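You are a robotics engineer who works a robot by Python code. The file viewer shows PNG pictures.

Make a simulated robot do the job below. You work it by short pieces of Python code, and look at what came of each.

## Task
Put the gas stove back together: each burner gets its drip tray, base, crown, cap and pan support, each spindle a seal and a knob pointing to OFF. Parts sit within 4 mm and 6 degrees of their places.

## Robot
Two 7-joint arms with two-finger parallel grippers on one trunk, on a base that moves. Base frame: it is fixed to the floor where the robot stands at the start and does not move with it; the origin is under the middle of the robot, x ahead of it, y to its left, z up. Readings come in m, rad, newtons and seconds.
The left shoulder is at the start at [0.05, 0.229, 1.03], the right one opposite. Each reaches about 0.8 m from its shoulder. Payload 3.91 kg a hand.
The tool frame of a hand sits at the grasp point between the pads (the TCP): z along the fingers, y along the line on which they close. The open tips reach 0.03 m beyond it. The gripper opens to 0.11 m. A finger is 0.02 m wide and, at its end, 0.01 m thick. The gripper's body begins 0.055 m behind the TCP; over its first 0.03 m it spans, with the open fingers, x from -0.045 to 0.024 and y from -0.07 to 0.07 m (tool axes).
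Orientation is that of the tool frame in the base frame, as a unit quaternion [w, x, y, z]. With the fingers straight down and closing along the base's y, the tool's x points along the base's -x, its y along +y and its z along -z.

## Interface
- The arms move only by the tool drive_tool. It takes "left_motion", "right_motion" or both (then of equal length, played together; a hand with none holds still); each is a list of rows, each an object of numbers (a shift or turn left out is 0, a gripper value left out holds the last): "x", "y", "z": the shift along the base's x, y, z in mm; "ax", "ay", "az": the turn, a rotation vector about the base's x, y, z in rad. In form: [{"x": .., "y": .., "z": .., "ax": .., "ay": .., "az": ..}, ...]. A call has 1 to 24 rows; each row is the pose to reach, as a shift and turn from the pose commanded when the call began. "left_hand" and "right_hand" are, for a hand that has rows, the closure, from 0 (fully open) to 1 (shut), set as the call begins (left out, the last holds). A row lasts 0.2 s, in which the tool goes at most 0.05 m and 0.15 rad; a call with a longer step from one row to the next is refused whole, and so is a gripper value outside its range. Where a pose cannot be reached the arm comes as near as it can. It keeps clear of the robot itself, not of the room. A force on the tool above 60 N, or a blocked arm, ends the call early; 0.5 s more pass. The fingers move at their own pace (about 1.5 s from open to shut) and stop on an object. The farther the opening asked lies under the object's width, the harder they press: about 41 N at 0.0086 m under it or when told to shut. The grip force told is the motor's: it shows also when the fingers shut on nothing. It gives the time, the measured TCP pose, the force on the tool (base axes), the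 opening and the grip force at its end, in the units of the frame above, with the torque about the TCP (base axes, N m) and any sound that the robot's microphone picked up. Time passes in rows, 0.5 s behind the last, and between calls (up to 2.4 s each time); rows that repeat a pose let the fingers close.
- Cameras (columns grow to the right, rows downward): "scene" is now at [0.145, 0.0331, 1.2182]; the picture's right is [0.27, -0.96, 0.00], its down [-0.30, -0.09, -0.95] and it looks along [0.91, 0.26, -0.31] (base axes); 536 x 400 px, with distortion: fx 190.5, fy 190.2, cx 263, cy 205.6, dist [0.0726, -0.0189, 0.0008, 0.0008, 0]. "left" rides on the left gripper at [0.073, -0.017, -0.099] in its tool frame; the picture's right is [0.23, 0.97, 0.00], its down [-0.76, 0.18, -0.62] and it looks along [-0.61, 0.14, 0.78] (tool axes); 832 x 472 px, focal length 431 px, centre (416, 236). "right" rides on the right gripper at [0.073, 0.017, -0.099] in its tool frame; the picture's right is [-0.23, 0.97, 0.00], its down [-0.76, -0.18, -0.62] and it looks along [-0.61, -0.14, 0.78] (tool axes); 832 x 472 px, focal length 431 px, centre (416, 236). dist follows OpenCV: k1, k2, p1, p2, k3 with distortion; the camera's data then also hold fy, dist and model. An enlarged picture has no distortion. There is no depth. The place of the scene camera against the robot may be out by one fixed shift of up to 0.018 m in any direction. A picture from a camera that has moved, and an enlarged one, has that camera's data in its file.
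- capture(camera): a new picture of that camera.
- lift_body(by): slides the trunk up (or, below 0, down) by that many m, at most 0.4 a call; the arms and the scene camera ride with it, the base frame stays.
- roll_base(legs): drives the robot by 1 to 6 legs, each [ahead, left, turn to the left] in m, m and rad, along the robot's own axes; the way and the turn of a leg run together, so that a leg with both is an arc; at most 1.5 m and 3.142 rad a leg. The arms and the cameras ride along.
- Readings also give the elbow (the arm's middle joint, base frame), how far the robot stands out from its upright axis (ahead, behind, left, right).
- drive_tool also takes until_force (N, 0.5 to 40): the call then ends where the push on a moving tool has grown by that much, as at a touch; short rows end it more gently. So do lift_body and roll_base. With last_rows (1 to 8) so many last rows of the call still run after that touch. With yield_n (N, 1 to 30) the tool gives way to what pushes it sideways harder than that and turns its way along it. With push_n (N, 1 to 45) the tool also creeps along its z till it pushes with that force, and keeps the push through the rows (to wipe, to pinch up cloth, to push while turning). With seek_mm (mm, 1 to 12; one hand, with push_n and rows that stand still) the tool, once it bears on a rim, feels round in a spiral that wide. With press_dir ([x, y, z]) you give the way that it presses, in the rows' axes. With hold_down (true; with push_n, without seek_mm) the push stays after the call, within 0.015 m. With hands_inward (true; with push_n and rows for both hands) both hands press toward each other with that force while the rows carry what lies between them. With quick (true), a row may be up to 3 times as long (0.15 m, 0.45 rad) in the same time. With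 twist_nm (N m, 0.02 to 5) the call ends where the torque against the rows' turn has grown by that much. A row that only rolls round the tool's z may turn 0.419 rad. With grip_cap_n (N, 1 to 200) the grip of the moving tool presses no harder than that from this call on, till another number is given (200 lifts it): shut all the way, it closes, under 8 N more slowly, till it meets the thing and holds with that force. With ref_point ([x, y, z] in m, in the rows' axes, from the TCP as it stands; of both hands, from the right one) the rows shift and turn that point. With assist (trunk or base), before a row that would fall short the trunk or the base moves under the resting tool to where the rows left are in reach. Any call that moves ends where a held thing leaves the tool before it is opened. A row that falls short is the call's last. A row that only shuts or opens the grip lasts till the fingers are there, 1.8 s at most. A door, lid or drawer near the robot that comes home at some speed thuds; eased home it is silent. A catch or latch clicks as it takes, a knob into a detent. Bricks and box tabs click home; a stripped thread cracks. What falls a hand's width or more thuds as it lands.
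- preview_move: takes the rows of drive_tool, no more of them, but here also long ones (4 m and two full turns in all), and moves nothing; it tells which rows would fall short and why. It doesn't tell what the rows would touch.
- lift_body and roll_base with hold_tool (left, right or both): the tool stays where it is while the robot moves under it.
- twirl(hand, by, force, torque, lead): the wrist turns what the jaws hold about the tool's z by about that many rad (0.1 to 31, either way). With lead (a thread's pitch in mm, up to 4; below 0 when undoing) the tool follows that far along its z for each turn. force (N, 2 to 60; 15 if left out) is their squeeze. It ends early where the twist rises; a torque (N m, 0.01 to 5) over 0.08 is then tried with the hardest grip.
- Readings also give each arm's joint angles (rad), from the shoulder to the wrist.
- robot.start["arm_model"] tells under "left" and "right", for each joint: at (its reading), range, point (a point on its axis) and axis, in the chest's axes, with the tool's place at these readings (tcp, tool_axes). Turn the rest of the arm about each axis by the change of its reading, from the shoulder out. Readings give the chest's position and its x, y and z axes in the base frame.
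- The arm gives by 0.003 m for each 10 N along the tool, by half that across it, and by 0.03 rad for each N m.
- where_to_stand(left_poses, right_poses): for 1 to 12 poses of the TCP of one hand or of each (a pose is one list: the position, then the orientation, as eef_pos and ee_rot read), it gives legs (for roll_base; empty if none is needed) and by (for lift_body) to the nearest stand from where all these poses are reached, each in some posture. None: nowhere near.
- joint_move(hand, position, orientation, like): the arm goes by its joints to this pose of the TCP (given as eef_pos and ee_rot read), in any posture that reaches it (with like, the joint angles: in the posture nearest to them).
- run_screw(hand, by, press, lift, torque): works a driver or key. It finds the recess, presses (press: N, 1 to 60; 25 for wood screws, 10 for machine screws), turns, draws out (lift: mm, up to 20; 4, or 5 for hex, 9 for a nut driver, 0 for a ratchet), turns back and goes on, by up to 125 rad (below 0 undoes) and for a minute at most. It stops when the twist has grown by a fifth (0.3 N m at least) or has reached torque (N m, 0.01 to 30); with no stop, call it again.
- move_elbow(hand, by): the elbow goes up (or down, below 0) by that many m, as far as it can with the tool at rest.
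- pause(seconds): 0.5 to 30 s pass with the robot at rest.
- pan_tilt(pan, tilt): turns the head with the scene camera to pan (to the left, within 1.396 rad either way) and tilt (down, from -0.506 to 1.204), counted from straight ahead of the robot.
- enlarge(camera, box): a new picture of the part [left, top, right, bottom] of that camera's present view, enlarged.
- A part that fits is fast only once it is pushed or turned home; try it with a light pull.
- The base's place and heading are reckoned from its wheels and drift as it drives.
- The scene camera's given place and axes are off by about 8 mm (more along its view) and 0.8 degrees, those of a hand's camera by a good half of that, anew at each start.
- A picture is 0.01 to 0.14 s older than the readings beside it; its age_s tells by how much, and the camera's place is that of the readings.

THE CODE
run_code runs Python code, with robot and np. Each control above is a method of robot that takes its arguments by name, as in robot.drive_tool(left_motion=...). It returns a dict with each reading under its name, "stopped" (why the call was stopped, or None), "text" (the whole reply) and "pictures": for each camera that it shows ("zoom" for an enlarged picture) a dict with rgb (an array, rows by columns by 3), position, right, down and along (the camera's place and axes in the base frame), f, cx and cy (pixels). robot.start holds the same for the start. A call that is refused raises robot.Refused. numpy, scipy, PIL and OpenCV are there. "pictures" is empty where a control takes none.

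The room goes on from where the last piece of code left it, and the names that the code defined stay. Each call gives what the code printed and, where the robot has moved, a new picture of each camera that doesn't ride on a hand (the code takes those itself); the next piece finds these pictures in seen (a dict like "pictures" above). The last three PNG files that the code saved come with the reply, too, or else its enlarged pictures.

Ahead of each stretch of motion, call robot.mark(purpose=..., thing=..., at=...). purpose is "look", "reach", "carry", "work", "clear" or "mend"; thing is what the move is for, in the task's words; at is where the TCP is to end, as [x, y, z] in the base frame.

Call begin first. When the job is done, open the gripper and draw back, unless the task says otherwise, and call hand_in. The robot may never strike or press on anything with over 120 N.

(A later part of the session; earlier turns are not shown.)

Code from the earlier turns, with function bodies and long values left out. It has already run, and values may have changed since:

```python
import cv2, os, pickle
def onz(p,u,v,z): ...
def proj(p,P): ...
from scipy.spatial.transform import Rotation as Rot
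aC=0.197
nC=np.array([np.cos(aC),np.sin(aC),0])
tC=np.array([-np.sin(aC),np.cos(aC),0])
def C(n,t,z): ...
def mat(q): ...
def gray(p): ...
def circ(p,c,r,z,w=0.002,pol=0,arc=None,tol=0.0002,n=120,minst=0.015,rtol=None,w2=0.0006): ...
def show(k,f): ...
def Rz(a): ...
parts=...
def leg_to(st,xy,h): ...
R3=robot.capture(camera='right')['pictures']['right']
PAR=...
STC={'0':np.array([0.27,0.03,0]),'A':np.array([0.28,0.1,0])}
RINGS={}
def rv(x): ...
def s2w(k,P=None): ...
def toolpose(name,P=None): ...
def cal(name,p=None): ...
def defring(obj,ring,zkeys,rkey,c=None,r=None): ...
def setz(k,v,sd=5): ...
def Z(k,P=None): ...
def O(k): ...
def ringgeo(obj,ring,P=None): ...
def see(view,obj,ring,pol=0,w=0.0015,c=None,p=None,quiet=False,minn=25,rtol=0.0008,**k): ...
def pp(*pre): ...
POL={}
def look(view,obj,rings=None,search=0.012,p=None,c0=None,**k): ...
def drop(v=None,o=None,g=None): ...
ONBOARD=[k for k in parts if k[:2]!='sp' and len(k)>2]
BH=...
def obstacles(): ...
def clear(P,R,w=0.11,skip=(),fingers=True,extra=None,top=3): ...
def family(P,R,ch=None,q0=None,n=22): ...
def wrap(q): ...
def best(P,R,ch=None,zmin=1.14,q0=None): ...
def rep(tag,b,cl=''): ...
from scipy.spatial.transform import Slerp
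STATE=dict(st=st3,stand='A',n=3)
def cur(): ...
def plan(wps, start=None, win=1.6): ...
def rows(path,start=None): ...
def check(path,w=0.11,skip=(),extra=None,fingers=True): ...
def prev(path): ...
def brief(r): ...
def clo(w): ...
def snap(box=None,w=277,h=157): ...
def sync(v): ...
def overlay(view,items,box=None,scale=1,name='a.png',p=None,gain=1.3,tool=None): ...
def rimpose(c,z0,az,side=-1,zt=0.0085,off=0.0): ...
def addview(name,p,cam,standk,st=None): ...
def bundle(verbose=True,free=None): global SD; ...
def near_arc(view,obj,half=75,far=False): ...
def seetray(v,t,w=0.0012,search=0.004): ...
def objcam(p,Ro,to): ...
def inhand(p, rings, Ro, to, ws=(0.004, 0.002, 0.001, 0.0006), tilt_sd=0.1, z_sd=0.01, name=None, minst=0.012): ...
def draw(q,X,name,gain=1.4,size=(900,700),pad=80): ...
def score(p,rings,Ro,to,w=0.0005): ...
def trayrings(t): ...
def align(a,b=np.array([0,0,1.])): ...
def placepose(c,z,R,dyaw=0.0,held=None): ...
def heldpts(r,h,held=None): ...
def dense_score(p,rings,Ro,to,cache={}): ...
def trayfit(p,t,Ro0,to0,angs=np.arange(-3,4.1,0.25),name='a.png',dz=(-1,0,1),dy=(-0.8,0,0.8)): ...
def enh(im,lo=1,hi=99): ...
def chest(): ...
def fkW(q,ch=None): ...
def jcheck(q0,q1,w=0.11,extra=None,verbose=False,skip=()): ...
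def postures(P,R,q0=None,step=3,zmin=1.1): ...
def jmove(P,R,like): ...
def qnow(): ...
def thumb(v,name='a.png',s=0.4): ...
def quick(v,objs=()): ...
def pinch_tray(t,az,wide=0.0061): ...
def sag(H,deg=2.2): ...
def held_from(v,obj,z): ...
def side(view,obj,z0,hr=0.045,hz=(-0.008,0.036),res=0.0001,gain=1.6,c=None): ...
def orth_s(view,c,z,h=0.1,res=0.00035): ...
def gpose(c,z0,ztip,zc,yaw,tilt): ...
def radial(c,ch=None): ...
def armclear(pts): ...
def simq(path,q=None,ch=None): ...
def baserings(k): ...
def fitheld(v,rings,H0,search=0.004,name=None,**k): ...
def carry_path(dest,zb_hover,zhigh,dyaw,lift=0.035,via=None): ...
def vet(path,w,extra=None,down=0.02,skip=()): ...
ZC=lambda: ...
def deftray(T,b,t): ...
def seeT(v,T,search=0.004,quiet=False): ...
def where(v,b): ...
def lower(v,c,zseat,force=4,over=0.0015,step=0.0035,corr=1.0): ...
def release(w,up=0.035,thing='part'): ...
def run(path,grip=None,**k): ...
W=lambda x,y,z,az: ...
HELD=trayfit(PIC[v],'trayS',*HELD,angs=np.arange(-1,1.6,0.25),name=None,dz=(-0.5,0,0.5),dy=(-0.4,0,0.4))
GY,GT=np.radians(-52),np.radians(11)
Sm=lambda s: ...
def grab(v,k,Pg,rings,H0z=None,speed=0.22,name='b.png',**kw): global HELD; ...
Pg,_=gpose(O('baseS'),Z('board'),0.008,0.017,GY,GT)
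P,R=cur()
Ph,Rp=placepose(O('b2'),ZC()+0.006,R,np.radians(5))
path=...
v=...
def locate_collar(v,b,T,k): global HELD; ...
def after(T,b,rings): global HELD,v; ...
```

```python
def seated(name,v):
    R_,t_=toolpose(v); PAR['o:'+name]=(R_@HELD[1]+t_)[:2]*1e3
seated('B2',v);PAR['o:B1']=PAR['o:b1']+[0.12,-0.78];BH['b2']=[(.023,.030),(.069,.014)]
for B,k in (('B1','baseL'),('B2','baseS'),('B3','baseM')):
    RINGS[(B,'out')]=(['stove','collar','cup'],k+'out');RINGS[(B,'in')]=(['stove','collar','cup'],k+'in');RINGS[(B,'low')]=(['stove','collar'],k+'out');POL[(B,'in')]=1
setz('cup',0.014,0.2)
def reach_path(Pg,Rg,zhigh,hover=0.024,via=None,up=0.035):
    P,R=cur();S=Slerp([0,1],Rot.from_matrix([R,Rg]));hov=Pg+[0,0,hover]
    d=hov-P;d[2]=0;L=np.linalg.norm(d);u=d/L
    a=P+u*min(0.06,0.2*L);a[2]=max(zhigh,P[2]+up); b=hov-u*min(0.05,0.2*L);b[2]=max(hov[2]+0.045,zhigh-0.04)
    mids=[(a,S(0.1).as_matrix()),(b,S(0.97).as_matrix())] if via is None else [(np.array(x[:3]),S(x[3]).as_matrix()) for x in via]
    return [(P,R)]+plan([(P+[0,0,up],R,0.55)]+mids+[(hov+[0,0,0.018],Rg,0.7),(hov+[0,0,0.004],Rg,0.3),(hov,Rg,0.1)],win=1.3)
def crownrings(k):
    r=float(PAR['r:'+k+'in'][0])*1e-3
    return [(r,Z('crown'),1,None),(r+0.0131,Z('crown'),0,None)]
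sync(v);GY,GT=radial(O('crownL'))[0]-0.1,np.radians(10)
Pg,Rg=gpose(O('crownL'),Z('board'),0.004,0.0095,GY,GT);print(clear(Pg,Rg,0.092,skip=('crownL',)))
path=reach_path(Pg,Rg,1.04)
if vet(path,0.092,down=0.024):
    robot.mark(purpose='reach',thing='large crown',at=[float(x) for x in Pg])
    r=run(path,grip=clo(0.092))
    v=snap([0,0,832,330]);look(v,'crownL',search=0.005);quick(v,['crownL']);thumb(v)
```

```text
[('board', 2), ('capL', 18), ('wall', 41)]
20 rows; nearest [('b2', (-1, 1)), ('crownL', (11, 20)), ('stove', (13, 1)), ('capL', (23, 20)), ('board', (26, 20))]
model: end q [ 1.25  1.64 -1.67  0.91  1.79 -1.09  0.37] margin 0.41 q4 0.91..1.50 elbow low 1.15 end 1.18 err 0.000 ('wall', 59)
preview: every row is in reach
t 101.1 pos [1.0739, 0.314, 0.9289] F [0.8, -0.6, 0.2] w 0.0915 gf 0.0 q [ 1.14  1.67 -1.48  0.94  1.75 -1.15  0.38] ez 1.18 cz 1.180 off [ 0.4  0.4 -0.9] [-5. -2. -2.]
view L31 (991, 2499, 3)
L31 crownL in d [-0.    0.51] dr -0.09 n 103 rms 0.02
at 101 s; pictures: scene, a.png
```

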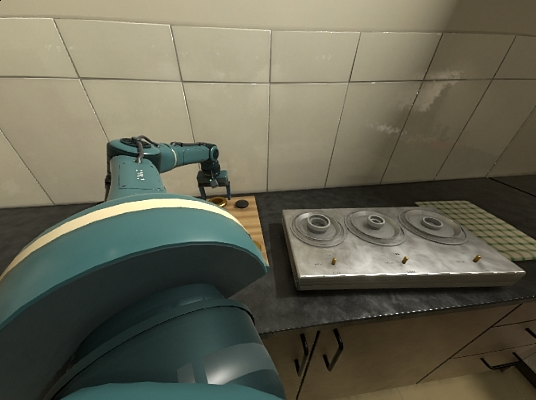

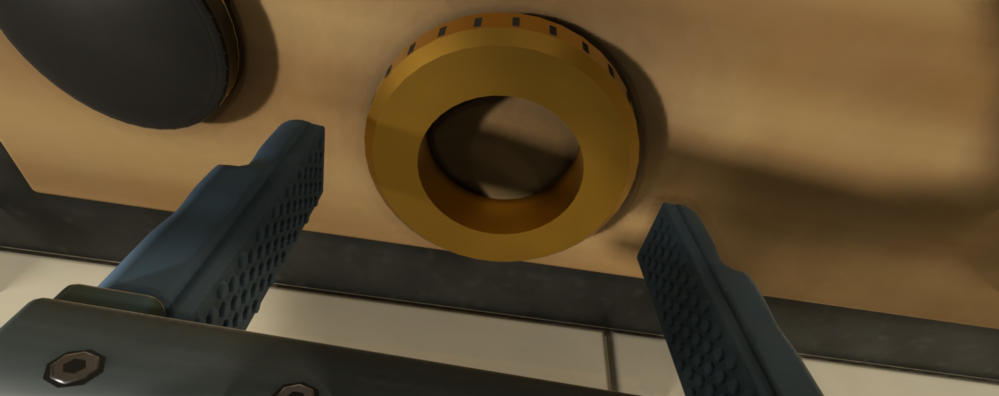

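```python
f=circ(cal(v),O('crownL'),0.037,Z('board')+Z('crown'),w=0.001,minst=0.005,rtol=0.001);show('flat',f)
for k in ('crownL','crownM','crownS'):
    defring(k,'flat',['board','crown'],k+'flat',None,float(PAR['r:'+k+'in'][0])*1e-3+0.013)
see(v,'crownL','flat',w=0.0008,minst=0.005);bundle();pp('r:crownL','z:crown','v:'+v)
def crownrings(k): return [(float(PAR['r:'+k+'in'][0])*1e-3,Z('crown'),0,None),(float(PAR['r:'+k+'flat'][0])*1e-3,Z('crown'),0,None)]
Pg,_=gpose(O('crownL'),Z('board'),0.004,0.0095,GY,GT)
v=grab(v,'crownL',Pg,crownrings('crownL'))
ZB=lambda:ZC()+Z('cup')
path,Ph,Rp=carry_path(O('B1'),ZB()+0.006,1.04,radial(O('b1'))[0]+0.1-GY)
if vet(path,0.08,heldpts(0.04,0.018)):
    robot.mark(purpose='carry',thing='large crown',at=[float(x) for x in Ph-[0,0,0.010]])
    r=run(path); v=snap([100,0,760,330],208,118); thumb(v)
```

```text
flat c [1.0778 0.3141] r 36.84 z 0.8902 n 103 rms 0.07
L31 crownL flat d [0.05 0.  ] dr -0.19 n 103 rms 0.06
hand-eye [-3.65  2.24  0.64  2.14  1.64 -6.01] +- [0.21 0.13 0.36 0.3  0.44 0.52]
worst [(1.3, ('L8', 'sp1', 'top')), (1.1, ('L4', 'baseL', 'out')), (1.0, 'cam:right'), (1.0, ('L18', 'trayS', 'floor'))]
z:crown [17.92] +- [0.13]
r:crownLin [24.] +- [0.06]
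v:L31 [-0.21 -0.42  0.35 -0.09  0.22 -0.  ] +- [0.36 0.3  0.35 0.96 0.95 1.  ]
r:crownLflat [36.84] +- [0.1]
t 102.6 pos [1.0744, 0.3117, 0.9051] F [0.2, -0.4, 0.8] w 0.0915 gf 0.1 q [ 1.1   1.64 -1.54  0.92  1.81 -1.08  0.37] ez 1.18 cz 1.180 off [ 0.9 -2.  -0.6] [ 0. -0.  0.]
t 103.7 pos [1.0733, 0.3117, 0.9054] F [-1.2, -0.2, 0.2] w 0.0777 gf 41.0 q [ 1.1   1.64 -1.54  0.92  1.81 -1.08  0.37] ez 1.18 cz 1.180 off [-0.3 -1.8 -0.2] [ 0. -0.  0.]
view L32 (1200, 1920, 3)
in hand: shift [-0.05  0.05 -0.09] tilt deg [-0.02 -0.04] inliers  150/150(0.04) 148/150(-0.02) | at [ 1.3  -0.07 33.19]
17 rows; nearest [('b1', (7, 17)), ('board', (9, 1)), ('capL', (24, 1)), ('stove', (36, 17)), ('wall', (37, 1))]
model: end q [ 1.25  1.25 -1.2   1.78  1.34 -1.55  1.  ] margin 0.34 q4 0.93..1.78 elbow low 1.15 end 1.15 err 0.000 ('wall', 59)
preview: every row is in reach
t 107.7 pos [0.8732, -0.067, 1.0045] F [-0.7, -0.3, -3.2] w 0.0776 gf 40.6 q [ 1.32  1.25 -1.24  1.77  1.37 -1.58  0.99] ez 1.16 cz 1.183 off [2.8 2.  0.6] [ 1.  5. -2.]
view L33 (1320, 2640, 3)
at 108 s; pictures: scene, b.png, a.png
```

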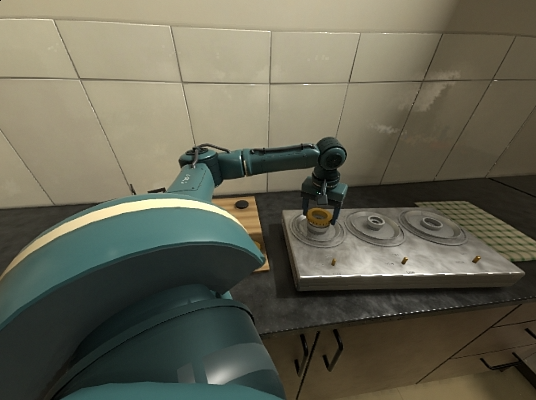

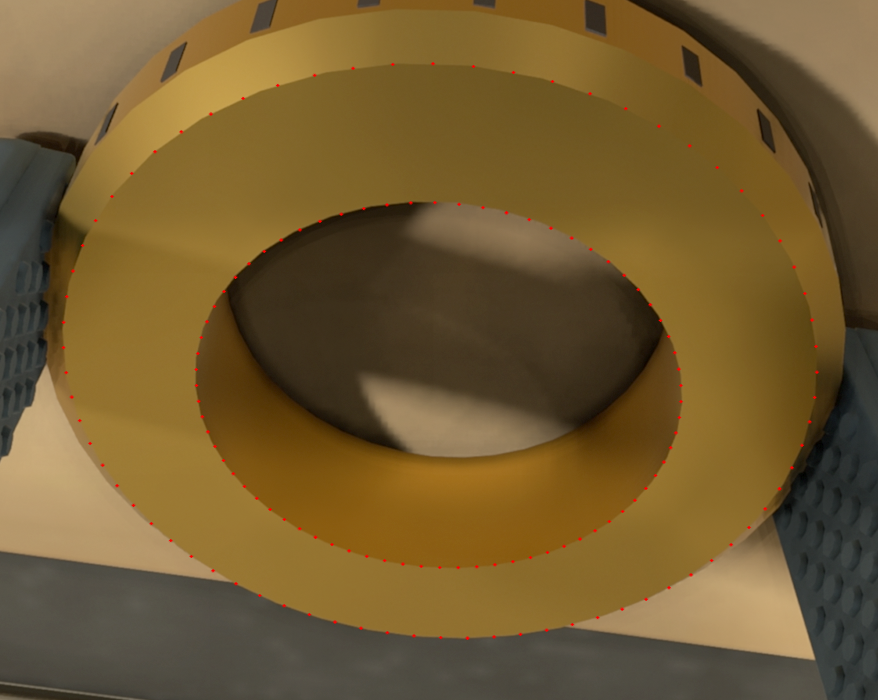

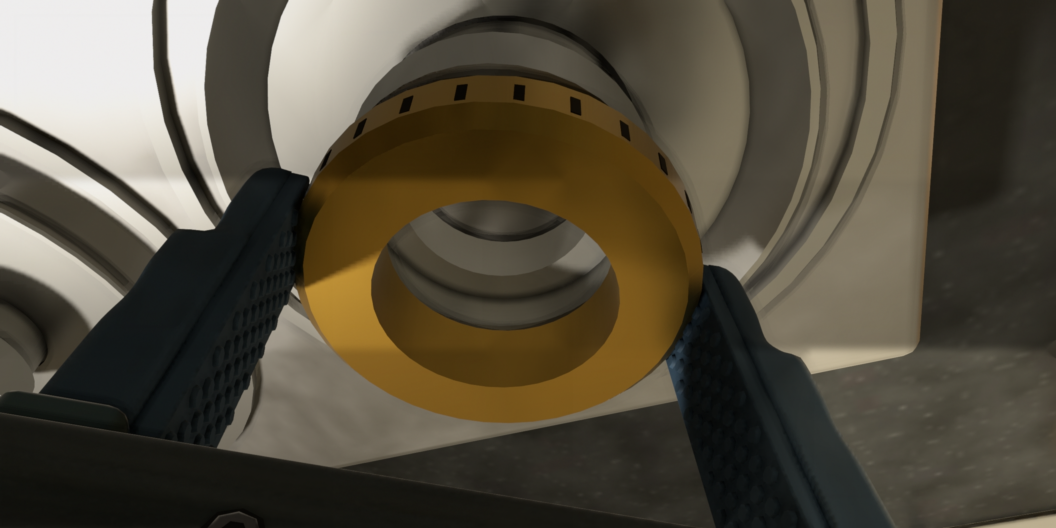

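```python
def locate_base(v,B,T,rings):
    global HELD
    seeT(v,T);quick(v); c0=O(B).copy()
    see(v,B,'low',pol=0,arc=near_arc(v,B,60),w=0.0012,minst=0.006,rtol=0.0006)
    see(v,B,'out',pol=0,arc=near_arc(v,B,35),w=0.0012,minst=0.006,rtol=0.0006)
    quick(v,[B]);print('base moved by',(O(B)-c0)*1e3)
    HELD=fitheld(v,rings,HELD,search=0.002,tilt_sd=0.01,z_sd=0.001);where(v,B)
    overlay(v,[(B,'out'),(B,'low')])
locate_base(v,'B1','T1',crownrings('crownL'))
```

```text
L33 T1 floor d [0.78 0.07] dr 0.08 n 86 rms 0.09
L33 T1 in d [0.96 0.04] dr 0.12 n 79 rms 0.07
L33 B1 low d [-0.12  0.2 ] dr -0.15 n 113 rms 0.04
L33 B1 out d [-0.1   0.13] dr -0.14 n 116 rms 0.04
base moved by [0.0596 0.1354]
in hand: shift [-0.16 -0.03  0.05] tilt deg [0.   0.13] inliers  149/150(0.06) 138/147(-0.04) | at [ 1.45 -0.09 33.11]
part - place, mm [1.28 0.93] bottom z above stove 36.6 tilt [ 6.7 -1.7] mrad
at 108 s; pictures: a.png
```

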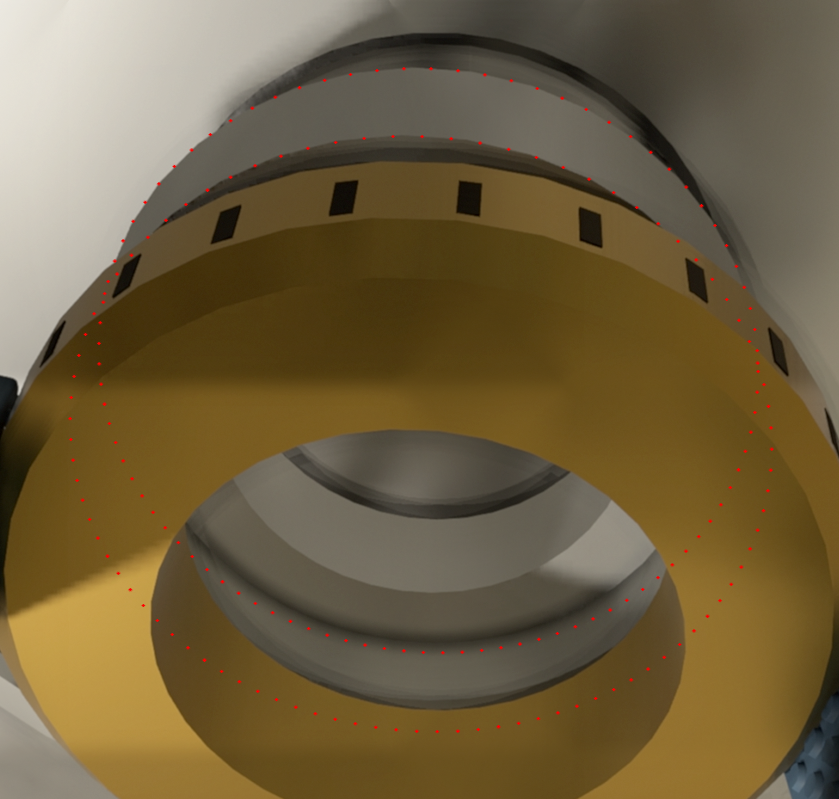

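```python
r=lower(v,O('B1'),ZB()-0.004,corr=0.7,step=0.003)
after('T1','B1',crownrings('crownL'))
```

```text
t 109.1 pos [0.8698, -0.0672, 0.9912] F [0.0, -0.7, 0.2] w 0.0776 gf 41.2 q [ 1.3   1.25 -1.25  1.78  1.36 -1.55  1.  ] ez 1.16 cz 1.183 off [-1.4  1.4 -1.2] [-1. -8. -1.]
part bottom above its seat, mm: -2.7
view L34 (1320, 2640, 3)
in hand: shift [ 0.01 -0.    0.01] tilt deg [-0.02 -0.04] inliers  149/150(0.06) 141/146(-0.04) | at [ 1.44 -0.09 33.11]
part - place, mm [-0.38  0.66] bottom z above stove 24.2 tilt [ 0.4 -0.5] mrad
at 109 s; pictures: scene, a.png
```

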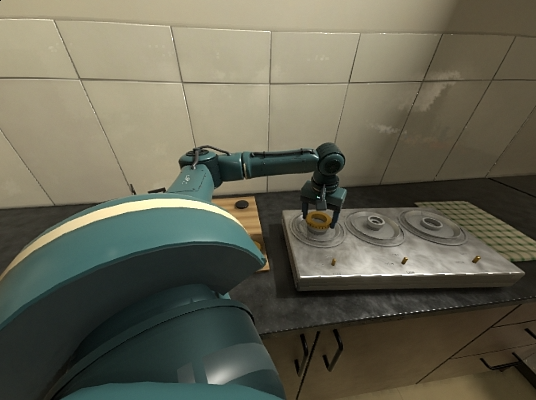

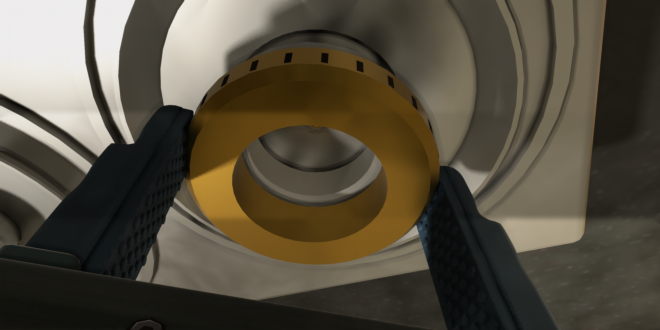

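```python
seated('C1',v);BH['b1']=[(.04,.042),(.069,.014)]
sync(v);GY,GT=np.radians(-40),np.radians(10)
Pg,Rg=gpose(O('crownS'),Z('board'),0.0045,0.010,GY,GT);print(clear(Pg,Rg,0.068,skip=('crownS','board')))
for q,el in postures(Pg,Rg,q0=np.array([1.8,2.5,-1.6,1.3,1.5,-1.5,-1.2]),zmin=1.0)[::3]: print(np.round(q,2),np.round(el,2))
path=reach_path(Pg,Rg,1.04,via=[(0.87,0.08,1.09,0.3),(0.85,0.30,1.115,0.8),(0.77,0.55,1.115,1),(Pg[0],Pg[1]+0.004,1.05,1)])
ok=vet(path,0.092,down=0.024)
```

```text
[('capM', 39), ('supp', 59), ('baseM', 82)]
[-1.04  1.67 -1.74  1.39 -1.59 -1.37 -2.57] [0.76 0.34 1.19]
[-0.59  1.69 -2.12  1.39 -1.66 -1.32 -2.57] [0.76 0.35 1.21]
[-0.13  1.75 -2.46  1.39 -1.77 -1.23 -2.56] [0.75 0.36 1.23]
[ 1.06  2.53 -2.28  1.39  2.65 -0.78 -1.55] [0.53 0.47 1.29]
25 rows; nearest [('b1', (6, 1)), ('crownS', (21, 24)), ('stove', (26, 1)), ('board', (27, 25)), ('supp', (32, 13))]
model: end q [ 2.53  2.57 -1.04  1.41  0.56 -2.01 -1.5 ] margin 0.00 q4 1.41..2.04 elbow low 0.98 end 0.98 err 0.120 ('supp', 60)
preview: left hand would fall short: row 15, 16, 17, 18, 19, 20, 21, 22, 23, 24 (row 15: joint 2, 6 at its end (1 is at the shoulder); short by 0.023 m and 0.0 rad; another posture of the arm reaches the last pose; with assist the robot looks for a place from which the rows are in reach)
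at 109 s; pictures: scene
```

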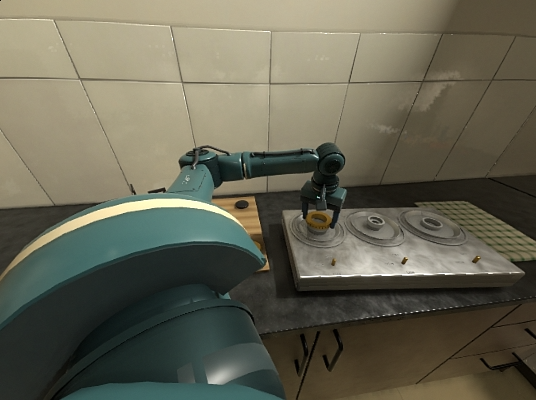

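```python
setz('cap0',0.0045,3);setz('cap1',0.0118,3)
for k,r_ in (('capL',0.0285),('capM',0.0225),('capS',0.0165)):
    defring(k,'top',['board','cap1'],k+'r',parts[k],r_);defring(k,'low',['board','cap0'],k+'r')
def capcentre(p,c0,z0,r,search=0.006):
    # dark disc's outline: far arc of the top edge, near arc of the lower edge
    a=np.arctan2(*(p['position'][:2]-c0)[::-1]); g=gray(p).mean(2); best=None
    t1=a+np.pi+np.radians(np.linspace(-75,75,30));t0=a+np.radians(np.linspace(-75,75,30))
    U=np.r_[np.c_[np.cos(t1),np.sin(t1)],np.c_[np.cos(t0),np.sin(t0)]];zz=np.r_[np.full(30,z0+Z('cap1')),np.full(30,z0+Z('cap0'))]
    ax=np.arange(-search,search+1e-9,0.0003);D=np.stack(np.meshgrid(ax,ax,indexing='ij'),-1).reshape(-1,2);val=[]
    for dr in (0.0005,-0.0005):
        X=np.concatenate([c0+D[:,None]+U*(r+dr),np.broadcast_to(zz[None,:,None],(len(D),60,1))],-1)
        uv=proj(p,X.reshape(-1,3)).astype(np.float32).reshape(len(D),60,2); val.append(cv2.remap(g,uv[...,0],uv[...,1],cv2.INTER_LINEAR,borderMode=cv2.BORDER_REPLICATE))
    s=np.tanh(np.abs(val[0]-val[1])/0.25).mean(1); return c0+D[np.argmax(s)]
def seecap(v,k,search=0.006,quiet=False):
    r=ringgeo(k,'top')[2]; c=capcentre(cal(v),O(k),Z('board'),r,search)
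    see(v,k,'top',arc=near_arc(v,k,75,True),c=c,w=0.001,rtol=0.001,quiet=quiet);see(v,k,'low',arc=near_arc(v,k,75),c=c,w=0.001,rtol=0.001,quiet=quiet,minst=0.008)
for v_ in ('L2','L12','L14','L31','S2'): seecap(v_,'capL')
for v_ in ('L2','S2'): seecap(v_,'capM');seecap(v_,'capS')
seecap('L27','capM')
bundle();pp('z:cap','o:cap','r:cap')
overlay('L12',[('capL','top'),('capL','low')],name='a.png');overlay('L14',[('capL','top'),('capL','low'),(O('capL'),Z('board'),0.023)],name='b.png')
```

```text
L2 capL top d [-0.2  -1.83] dr 0.08 n 120 rms 0.03
L2 capL low d [ 0.41 -2.  ] dr 0.31 n 120 rms 0.05
L12 capL top d [ 0.12 -1.66] dr -0.06 n 79 rms 0.04
L12 capL low d [-1.12 -1.54] dr 0.43 n 86 rms 0.06
L14 capL top not found 18
L14 capL low d [-3.64 -0.05] dr -0.25 n 58 rms 0.09
L31 capL top d [ 0.13 -1.13] dr -0.01 n 80 rms 0.04
L31 capL low d [-0.03 -1.3 ] dr 0.52 n 45 rms 0.03
S2 capL top d [-0.3  -1.94] dr 0.01 n 120 rms 0.03
S2 capL low d [-0.46 -2.2 ] dr -0.05 n 112 rms 0.08
L2 capM top d [0.14 4.59] dr 0.29 n 120 rms 0.06
L2 capM low d [0.35 5.35] dr 0.69 n 109 rms 0.07
L2 capS top d [1.14 3.83] dr 0.34 n 120 rms 0.05
L2 capS low d [1.43 4.19] dr 0.62 n 98 rms 0.08
S2 capM top d [0.18 4.72] dr 0.04 n 120 rms 0.05
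S2 capM low d [0.17 4.3 ] dr -0.04 n 116 rms 0.07
S2 capS top d [1.28 3.81] dr 0.07 n 120 rms 0.05
S2 capS low d [1.31 3.53] dr 0.12 n 120 rms 0.07
L27 capM top not found None
L27 capM low d [-1.89 -5.15] dr 0.12 n 52 rms 0.05
hand-eye [-3.62  2.24  0.72  2.15  1.49 -5.93] +- [0.2  0.13 0.36 0.3  0.43 0.5 ]
worst [(49.2, ('L27', 'capM', 'low')), (2.2, ('L14', 'capL', 'low')), (1.9, ('L2', 'capL', 'low')), (1.6, ('L14', 'trayM', 'floor'))]
z:cap0 [3.42] +- [0.12]
z:cap1 [11.31] +- [0.13]
o:capL [1078.55  207.93] +- [0.4  0.25]
r:capLr [28.71] +- [0.07]
o:capM [697.36 502.09] +- [0.33 0.33]
r:capMr [22.59] +- [0.06]
o:capS [722.42 374.09] +- [0.29 0.28]
r:capSr [16.73] +- [0.06]
at 109 s; pictures: a.png, b.png
```

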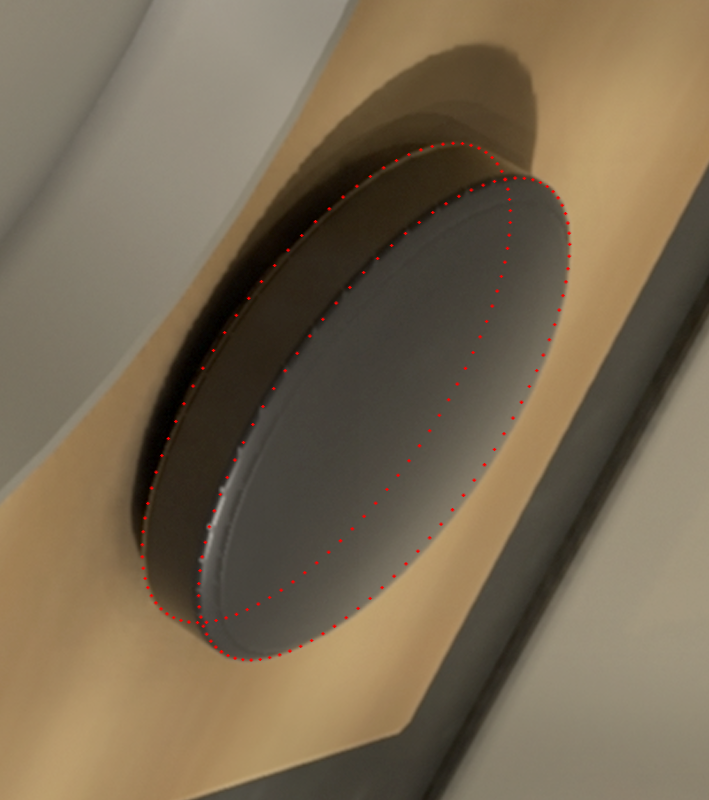

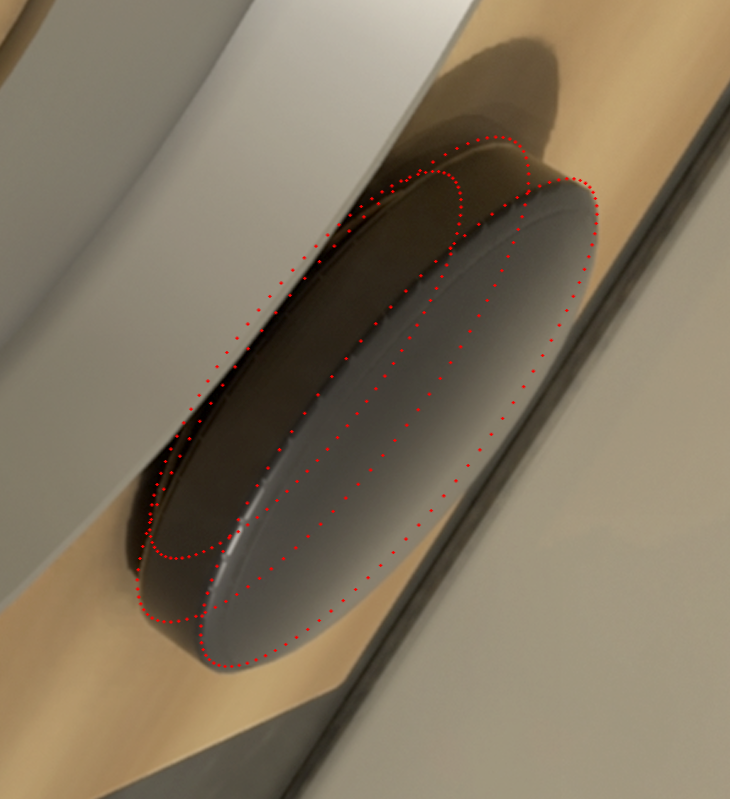

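```python
drop('L27','capM');drop('L14','capL');drop('L2','capL','low');bundle(False)
sync('L34');GY,GT=radial(O('capL'))[0]-0.1,0.0
Pg,Rg=gpose(O('capL'),Z('board'),0.005,0.008,GY,GT);print(clear(Pg,Rg,0.07,skip=('capL',)))
path=reach_path(Pg,Rg,1.04,hover=0.02)
if vet(path,0.09,down=0.02):
    robot.mark(purpose='reach',thing='large cap',at=[float(x) for x in Pg])
    r=run(path,grip=clo(0.09))
    v=snap([0,0,832,330]);seecap(v,'capL');quick(v,['capL']);pp('v:'+v);overlay(v,[('capL','top'),('capL','low')])
```

```text
[('board', 5), ('wall', 35), ('stove', 98)]
15 rows; nearest [('b1', (5, 1)), ('capL', (20, 15)), ('board', (25, 15)), ('stove', (26, 1)), ('wall', (35, 13))]
model: end q [ 1.16  1.34 -1.36  0.67  1.66 -1.38  0.24] margin 0.37 q4 0.67..1.77 elbow low 1.15 end 1.15 err 0.000 ('wall', 42)
preview: every row is in reach
t 112.6 pos [1.0786, 0.2065, 0.9269] F [-0.2, -0.1, 0.1] w 0.0894 gf 0.0 q [ 1.16  1.37 -1.28  0.7   1.6  -1.44  0.26] ez 1.16 cz 1.184 off [ 0.6 -1.3 -0.2] [-0. -4. -4.]
view L35 (991, 2499, 3)
L35 capL top d [ 0.74 -0.35] dr -0.23 n 106 rms 0.06
L35 capL low d [ 0.81 -0.09] dr 0.04 n 96 rms 0.09
v:L35 [-0.88  0.18  0.55  0.25  0.    0.  ] +- [0.09 0.08 0.15 0.99 0.99 1.  ]
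at 113 s; pictures: scene, a.png
```

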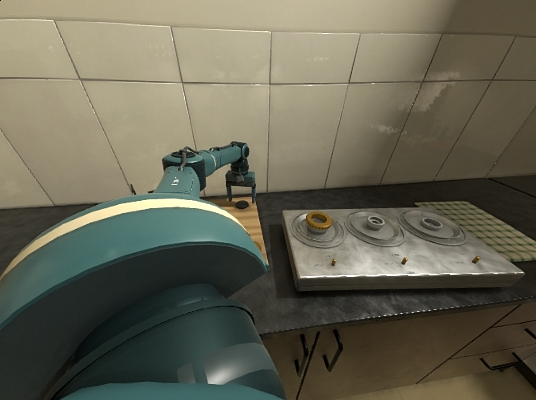

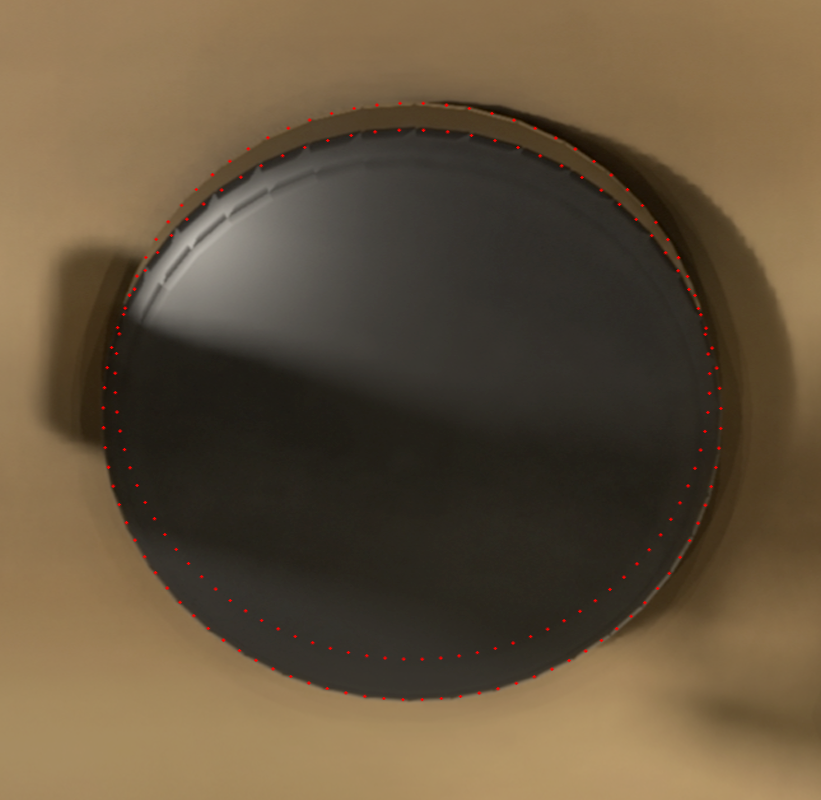

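```python
def caprings(k):
    r=float(PAR['r:'+k+'r'][0])*1e-3
    return [(r,Z('cap1'),0,None),(r,Z('cap0'),0,70)]
Pg,_=gpose(O('capL'),Z('board'),0.0052,0.008,GY,GT)
v=grab(v,'capL',Pg,caprings('capL'),speed=0.2)
setz('crownup',0.012,0.2);ZK=lambda:ZB()+Z('crownup')
for Cn,k in (('C1','crownL'),('C2','crownS'),('C3','crownM')):
    RINGS[(Cn,'in')]=(['stove','collar','cup','crownup'],k+'in');RINGS[(Cn,'flat')]=(['stove','collar','cup','crownup'],k+'flat')
path,Ph,Rp=carry_path(O('C1'),ZK()+0.006,1.045,radial(O('b1'))[0]+0.1-GY)
if vet(path,0.057,heldpts(0.029,0.012)):
    robot.mark(purpose='carry',thing='large cap',at=[float(x) for x in Ph-[0,0,0.010]])
    r=run(path); v=snap([100,0,760,330],208,118)
    def locate_crown(v,Cn,T,rings):
        global HELD
        seeT(v,T);quick(v); c0=O(Cn).copy()
        see(v,Cn,'flat',pol=0,arc=near_arc(v,Cn,100),w=0.0012,minst=0.005,rtol=0.0006)
        quick(v,[Cn]);print('crown moved by',(O(Cn)-c0)*1e3)
        HELD=fitheld(v,rings,HELD,search=0.002,tilt_sd=0.003,z_sd=0.0003);where(v,Cn)
        overlay(v,[(Cn,'flat'),(Cn,'in')])
    locate_crown(v,'C1','T1',caprings('capL'))
```

```text
t 113.9 pos [1.0763, 0.2083, 0.908] F [0.1, -1.4, 0.0] w 0.0894 gf 0.1 q [ 1.1   1.36 -1.29  0.7   1.64 -1.39  0.25] ez 1.15 cz 1.184 off [-1.7  0.5  0.7] [-0. -1.  1.]
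t 115.1 pos [1.0763, 0.2085, 0.9081] F [0.4, -0.5, 0.7] w 0.0562 gf 40.7 q [ 1.1   1.36 -1.29  0.7   1.64 -1.39  0.25] ez 1.15 cz 1.184 off [-1.6  0.6  0.8] [-2. -1.  0.]
view L36 (1200, 1920, 3)
in hand: shift [0.21 0.1  0.27] tilt deg [-0.1  -0.16] inliers  140/150(0.05) 137/150(-0.03) | at [-1.35 -0.01 35.07]
15 rows; nearest [('b1', (6, 15)), ('board', (9, 1)), ('wall', (36, 1)), ('stove', (48, 15)), ('b2', (86, 15))]
model: end q [ 1.43  1.18 -1.37  1.6   1.52 -1.64  0.91] margin 0.24 q4 0.71..1.60 elbow low 1.15 end 1.17 err 0.000 ('wall', 43)
preview: every row is in reach
t 118.4 pos [0.8725, -0.0711, 1.016] F [0.6, -0.9, -1.4] w 0.0562 gf 40.7 q [ 1.34  1.16 -1.19  1.6   1.48 -1.74  0.92] ez 1.16 cz 1.184 off [-0.3 -1.2 -2. ] [5. 1. 6.]
view L37 (1320, 2640, 3)
L37 T1 floor d [-0.16 -0.42] dr -0.03 n 103 rms 0.09
L37 T1 in d [-0.23 -0.33] dr -0.14 n 145 rms 0.06
L37 C1 flat d [ 0.36 -0.02] dr -0.10 n 101 rms 0.04
crown moved by [ 0.5051 -0.0873]
in hand: shift [-0.08 -0.1   0.06] tilt deg [0.01 0.  ] inliers  146/150(0.03) 150/150(-0.01) | at [-1.27 -0.11 35.  ]
part - place, mm [-1.13 -0.96] bottom z above stove 45.9 tilt [ 2.1 -3.1] mrad
at 118 s; pictures: scene, b.png, a.png
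```

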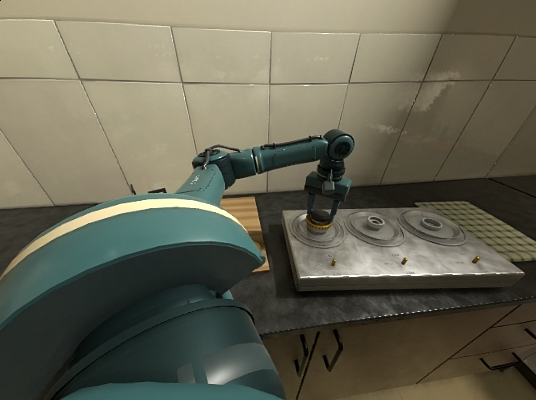

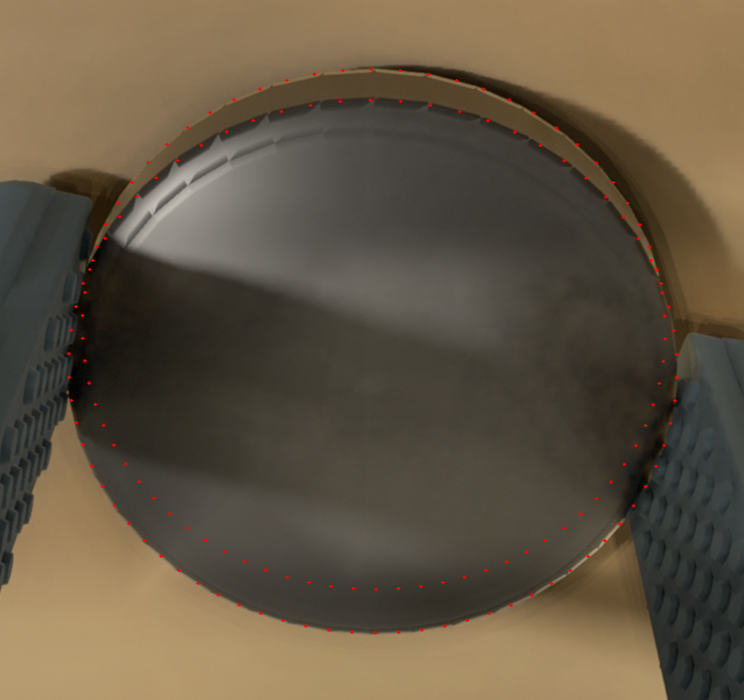

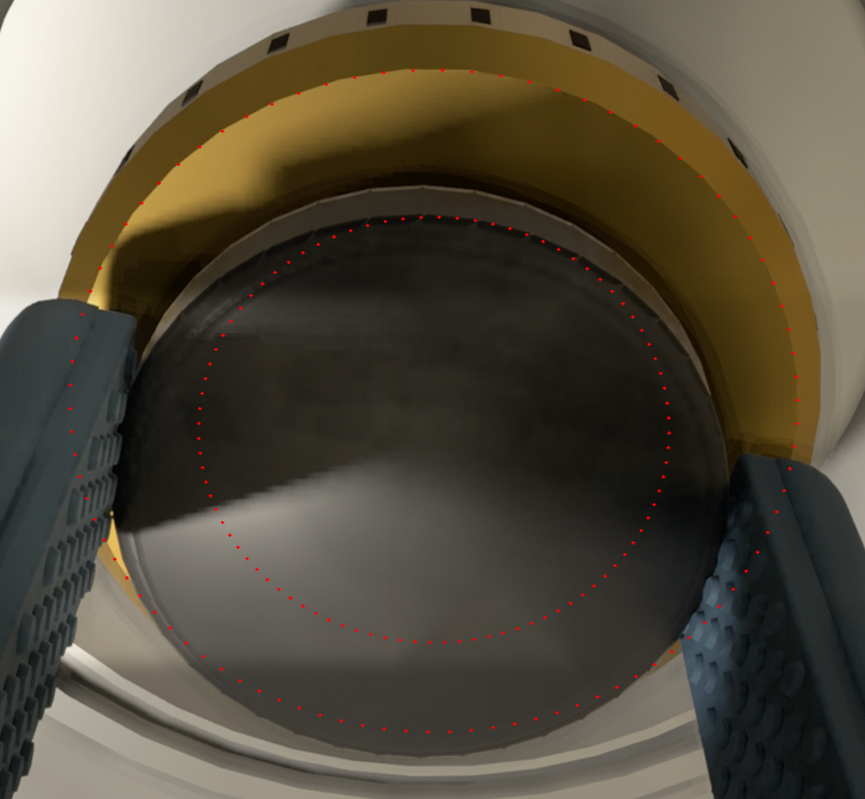

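```python
r=lower(v,O('C1'),ZK()-0.004,corr=0.9,step=0.0022)
def after(T,b,rings,**k):
    global HELD,v
    v=snap([100,0,760,330],208,118);seeT(v,T,quiet=True);quick(v);HELD=fitheld(v,rings,HELD,search=0.002,**(k or dict(tilt_sd=0.01,z_sd=0.001)));where(v,b);thumb(v,s=0.25)
after('T1','C1',caprings('capL'),tilt_sd=0.003,z_sd=0.0003)
```

```text
t 119.8 pos [0.8728, -0.0703, 1.0085] F [-0.2, 0.3, -0.8] w 0.0562 gf 41.2 q [ 1.32  1.17 -1.19  1.6   1.48 -1.72  0.91] ez 1.16 cz 1.184 off [-0.6 -0.2  2. ] [ 2. -1.  2.]
part bottom above its seat, mm: 0.5
view L38 (1320, 2640, 3)
in hand: shift [ 0.03 -0.   -0.02] tilt deg [-0.01  0.01] inliers  145/150(0.04) 139/150(-0.03) | at [-1.31 -0.11 35.02]
part - place, mm [-0.53  0.3 ] bottom z above stove 37.9 tilt [ 1.6 -3.6] mrad
at 120 s; pictures: scene, a.png
```

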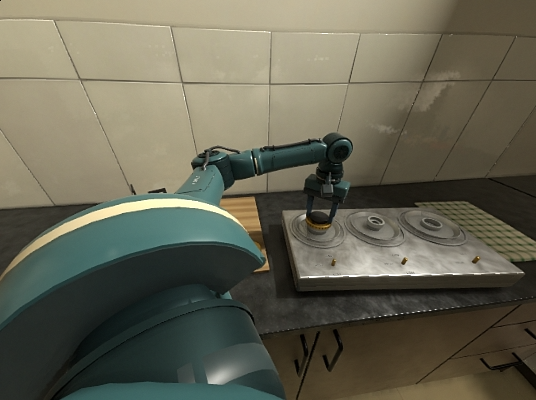

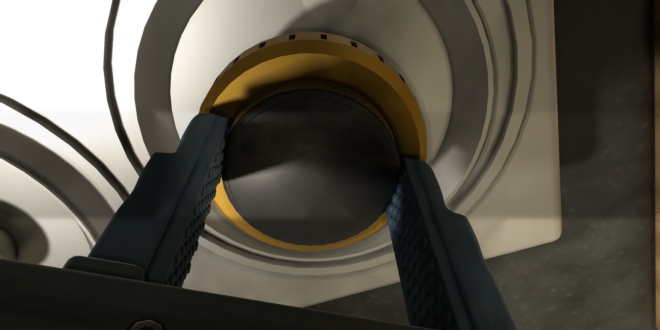

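```python
seated('K1',v);BH['b1']=[(.04,.042),(.029,.052),(.069,.014)]
for nm,u,v_ in (('rug',296,165),('rug',404,187),('rug',450,22),('rug',310,0),('drawer foot',285,222),('drawer foot',452,240)):
    X=onz(R3,u,v_,0.0);print(nm,round(X@nC,2),round(X@tC,2))
sync(v);GY,GT=np.radians(-92),0.0
Pg,Rg=gpose(O('baseM'),Z('board'),0.008,0.017,GY,GT);print(clear(Pg,Rg,0.07,skip=('baseM','board')))
path=reach_path(Pg,Rg,1.04,via=[(0.89,0.08,1.09,0.25),(0.89,0.30,1.115,0.7),(0.87,0.57,1.115,1),(Pg[0],Pg[1]+0.002,1.05,1)])
ok=vet(path,0.07,down=0.024)
```

```text
rug -0.0 -1.17
rug 0.42 -1.21
rug 0.48 -0.59
rug 0.05 -0.59
drawer foot -0.05 -1.45
drawer foot 0.66 -1.44
[('knobB', 15), ('supp', 31), ('crownS', 70)]
25 rows; nearest [('b1', (1, 1)), ('baseM', (10, 25)), ('knobB', (18, 24)), ('supp', (31, 22)), ('board', (32, 25))]
model: end q [ 1.72  2.19 -1.88  0.67  1.66 -1.39 -2.12] margin 0.13 q4 0.67..1.81 elbow low 1.15 end 1.15 err 0.000 ('supp', 28)
preview: every row is in reach
at 120 s; pictures: scene
```

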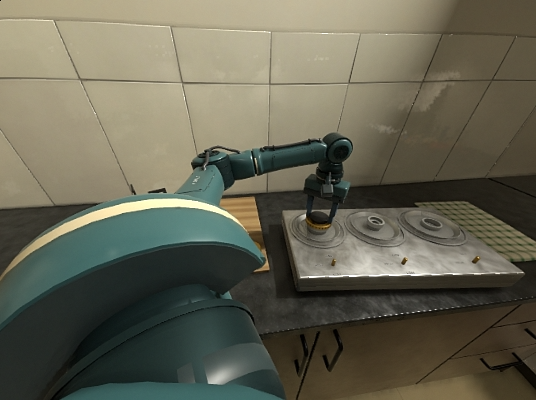

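```python
def fit24(path):
    while 24<len(path)<=26: path=path[:-2]+path[-1:]
    return path
robot.mark(purpose='reach',thing='medium burner base',at=[float(x) for x in Pg])
r=run(fit24(path),grip=clo(0.07));print(armclear(fkW(qnow())[2]))
v=snap([0,0,832,330]);look(v,'baseM',search=0.005);quick(v,['baseM']);pp('v:'+v);thumb(v)
```

```text
t 125.2 pos [0.8773, 0.6275, 0.932] F [0.0, -0.1, 0.3] w 0.0703 gf 0.0 q [ 1.74  2.21 -1.74  0.7   1.53 -1.47 -2.11] ez 1.15 cz 1.183 off [-0.3  3.3 -2.1] [-0. -3.  1.]
('supp', 43)
view L39 (991, 2499, 3)
L39 baseM out d [0.14 1.58] dr -0.10 n 120 rms 0.05
L39 baseM in d [0.2  1.61] dr -0.07 n 85 rms 0.04
v:L39 [-0.21 -1.35  0.46  0.02  0.13 -0.  ] +- [0.07 0.09 0.13 0.98 0.98 1.  ]
at 125 s; pictures: scene, a.png
```

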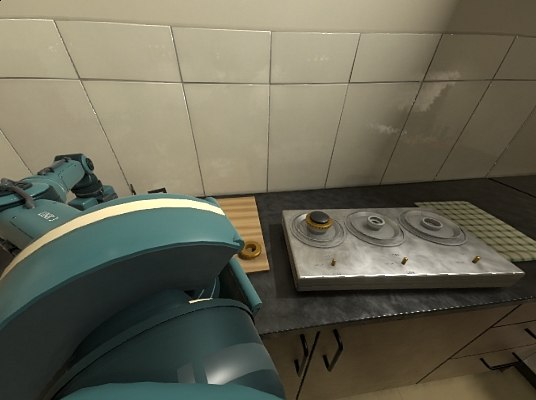

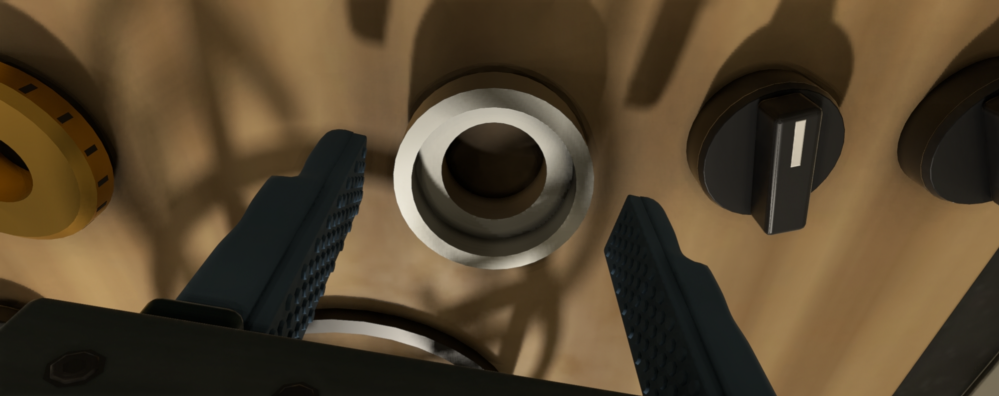

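```python
def toW(P,R):
    Rs,ts=s2w(STATE['stand']); return Rs@np.array(P)+ts,Rs@R
def rows(path,start=None):
    P0,R0=start or cur(); out=[]; Rs=s2w(STATE['stand'])[0]
    for P,R in path:
        d=Rs.T@(P-P0)*1e3;a=Rs.T@Rot.from_matrix(R@R0.T).as_rotvec()
        out.append(dict(x=round(float(d[0]),2),y=round(float(d[1]),2),z=round(float(d[2]),2),ax=round(float(a[0]),5),ay=round(float(a[1]),5),az=round(float(a[2]),5)))
    return out
def chest():
    s=STATE['st']; Rs,ts=s2w(STATE['stand']); return (Rs@np.array(s['chest position'])+ts,s['robot x, y, heading'][2]+np.arctan2(Rs[1,0],Rs[0,0]))
def run(path,grip=None,**k):
    start=cur(); r=None; last=np.linalg.norm(path[-1][0]-(path[-2][0] if len(path)>1 else start[0]))
    n=int(np.ceil(len(path)/24)); m=int(np.ceil(len(path)/n))
    for i in range(0,len(path),m):
        seg=path[i:i+m]; a=dict(left_motion=rows(seg,start),**k)
        if grip is not None and i==0: a['left_hand']=float(grip)
        r=robot.drive_tool(**a); start=seg[-1]
        if r['stopped']: break
    STATE['st']=r
    Pm,Rm=toW(r['left_eef_pos'],mat(r['left_ee_rot']))
    dp=Pm-start[0];da=Rot.from_matrix(Rm@start[1].T).as_rotvec()
    print('t',r['t'],'pos',Pm,'F',r['left_force'],'w',r['left_gripper_width'],'gf',r['left_gripper_force'],'q',np.round(r['left_joint angles'],2),'ez %.2f cz %.3f'%(r['left_elbow'][2],r['chest position'][2]),'off',np.round(dp*1e3,1),np.round(da*1e3))
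    for l in r['text'].split('\n'):
        if not l.startswith(('t:','left_','right_','trunk travel','robot x','stands','chest','head','left joints allow')): print('   >>',l)
    if r['stopped'] or np.linalg.norm(dp)>0.008 or k.get('push_n') or k.get('yield_n'): STATE['pose']=(Pm,Rm)
    else:
        kk=0.4 if last<0.002 else 0.1
        STATE['pose']=(start[0]+kk*dp,rv(kk*da)@start[1])
    return r
def goto_stand(name,n,t,h):
    Rs,ts=s2w(STATE['stand']); a=np.arctan2(Rs[1,0],Rs[0,0])
    leg=leg_to(STATE['st'],Rs.T@(C(n,t,0)-ts),aC+np.radians(h)-a); print('leg',np.round(leg,3))
    r=robot.roll_base(legs=[leg]); brief(r); print(r['robot x, y, heading'])
    c=np.r_[r['robot x, y, heading'][:2],0]; STC[name]=c; PAR['st:'+name]=np.r_[(Rs@c+ts-c)[:2]*1e3,a*1e3]
    STATE.update(st=r,stand=name); STATE['pose']=toW(r['left_eef_pos'],mat(r['left_ee_rot'])); return r
Pg,_=gpose(O('baseM'),Z('board'),0.008,0.017,GY,GT)
v=grab(v,'baseM',Pg,baserings('baseM'))
P,R=cur();R1=Rz(np.radians(8))@R
path=plan([(P+[0,0,0.035],R,0.5),(P+[-0.002,0.002,0.16],R),(np.array([0.87,0.57,1.12]),R),(np.array([0.89,0.30,1.12]),R),(np.array([0.89,0.0,1.10]),R1),(np.array([0.82,-0.22,1.07]),R1,0.9)],win=1.4)
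ok=vet(path,0.058,heldpts(0.029,0.024),down=0)
# where the hand ends after the roll
x0,y0,h0=STATE['st']['robot x, y, heading'];hB=aC-np.radians(52)
print('hand after roll',C(0.291,-0.2,0)+Rz(hB-h0)@(path[-1][0]-[x0,y0,0]))
```

```text
t 126.6 pos [0.8786 0.6241 0.9101] F [0.4, 0.4, 0.5] w 0.0703 gf 0.1 q [ 1.8   2.2  -1.8   0.67  1.51 -1.44 -2.12] ez 1.14 cz 1.183 off [ 1.  -0.1  0. ] [1. 0. 1.]
t 127.7 pos [0.8785 0.6241 0.9102] F [0.9, 0.4, 0.7] w 0.0557 gf 40.4 q [ 1.8   2.2  -1.8   0.67  1.52 -1.44 -2.12] ez 1.14 cz 1.183 off [ 0.8 -0.1  0.1] [0. 0. 1.]
view L40 (1200, 1920, 3)
in hand: shift [ 0.23 -0.49 -0.8 ] tilt deg [ 0.13 -0.17] inliers  137/150(-0.01) 109/113(0.02) | at [ 0.19 -0.1  38.73]
25 rows; nearest [('board', (8, 1)), ('supp', (20, 6)), ('knobB', (23, 1)), ('b1', (57, 22)), ('b2', (72, 25))]
model: end q [ 1.59  0.69 -1.34  1.23  1.5  -1.81  0.06] margin 0.00 q4 0.69..1.80 elbow low 1.15 end 1.19 err 0.014 ('supp', 31)
preview: every row is in reach
hand after roll [ 0.9329 -0.2935  1.07  ]
at 128 s; pictures: scene, b.png
```

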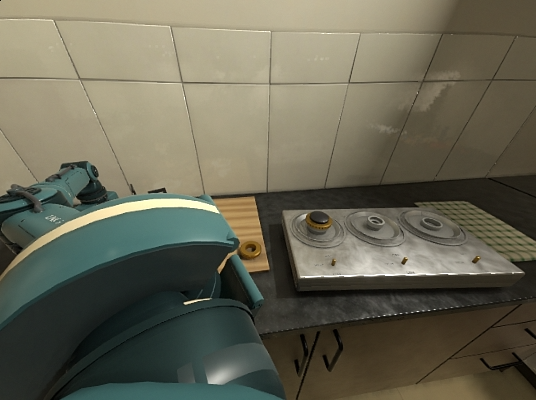

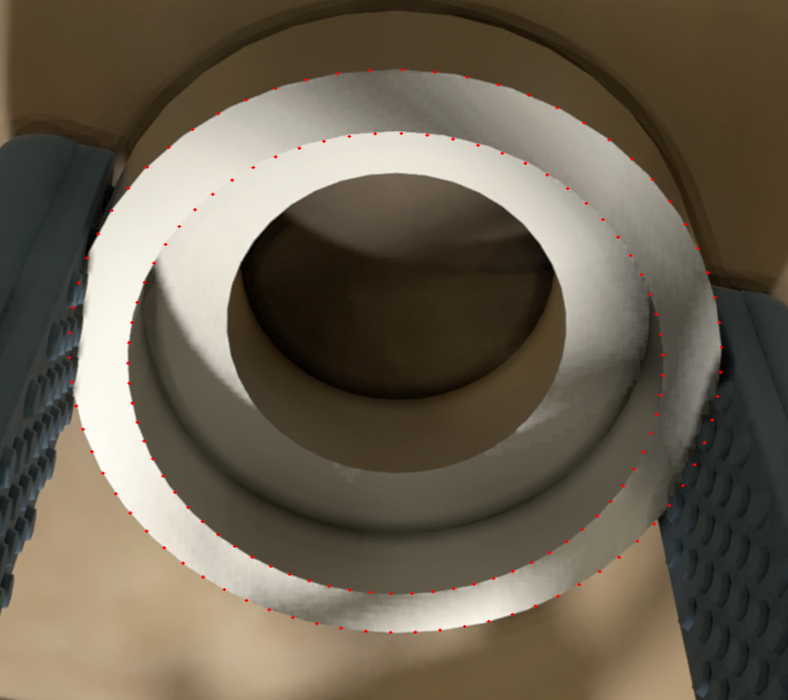

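```python
robot.mark(purpose='carry',thing='medium burner base',at=[0.914,-0.432,0.98])
r=run(fit24(path))
if not r['stopped']:
    r=goto_stand('B',0.291,-0.2,-52)
    v=snap([0,0,832,330]);thumb(v)
```

```text
Traceback (most recent call last):
  File "code92", line 2, in <module>
    r=run(fit24(path))
  File "code91", line 17, in run
    r=robot.drive_tool(**a); start=seg[-1]
Refused: row 24 steps farther than a row can; nothing moved
at 128 s; pictures: scene
```

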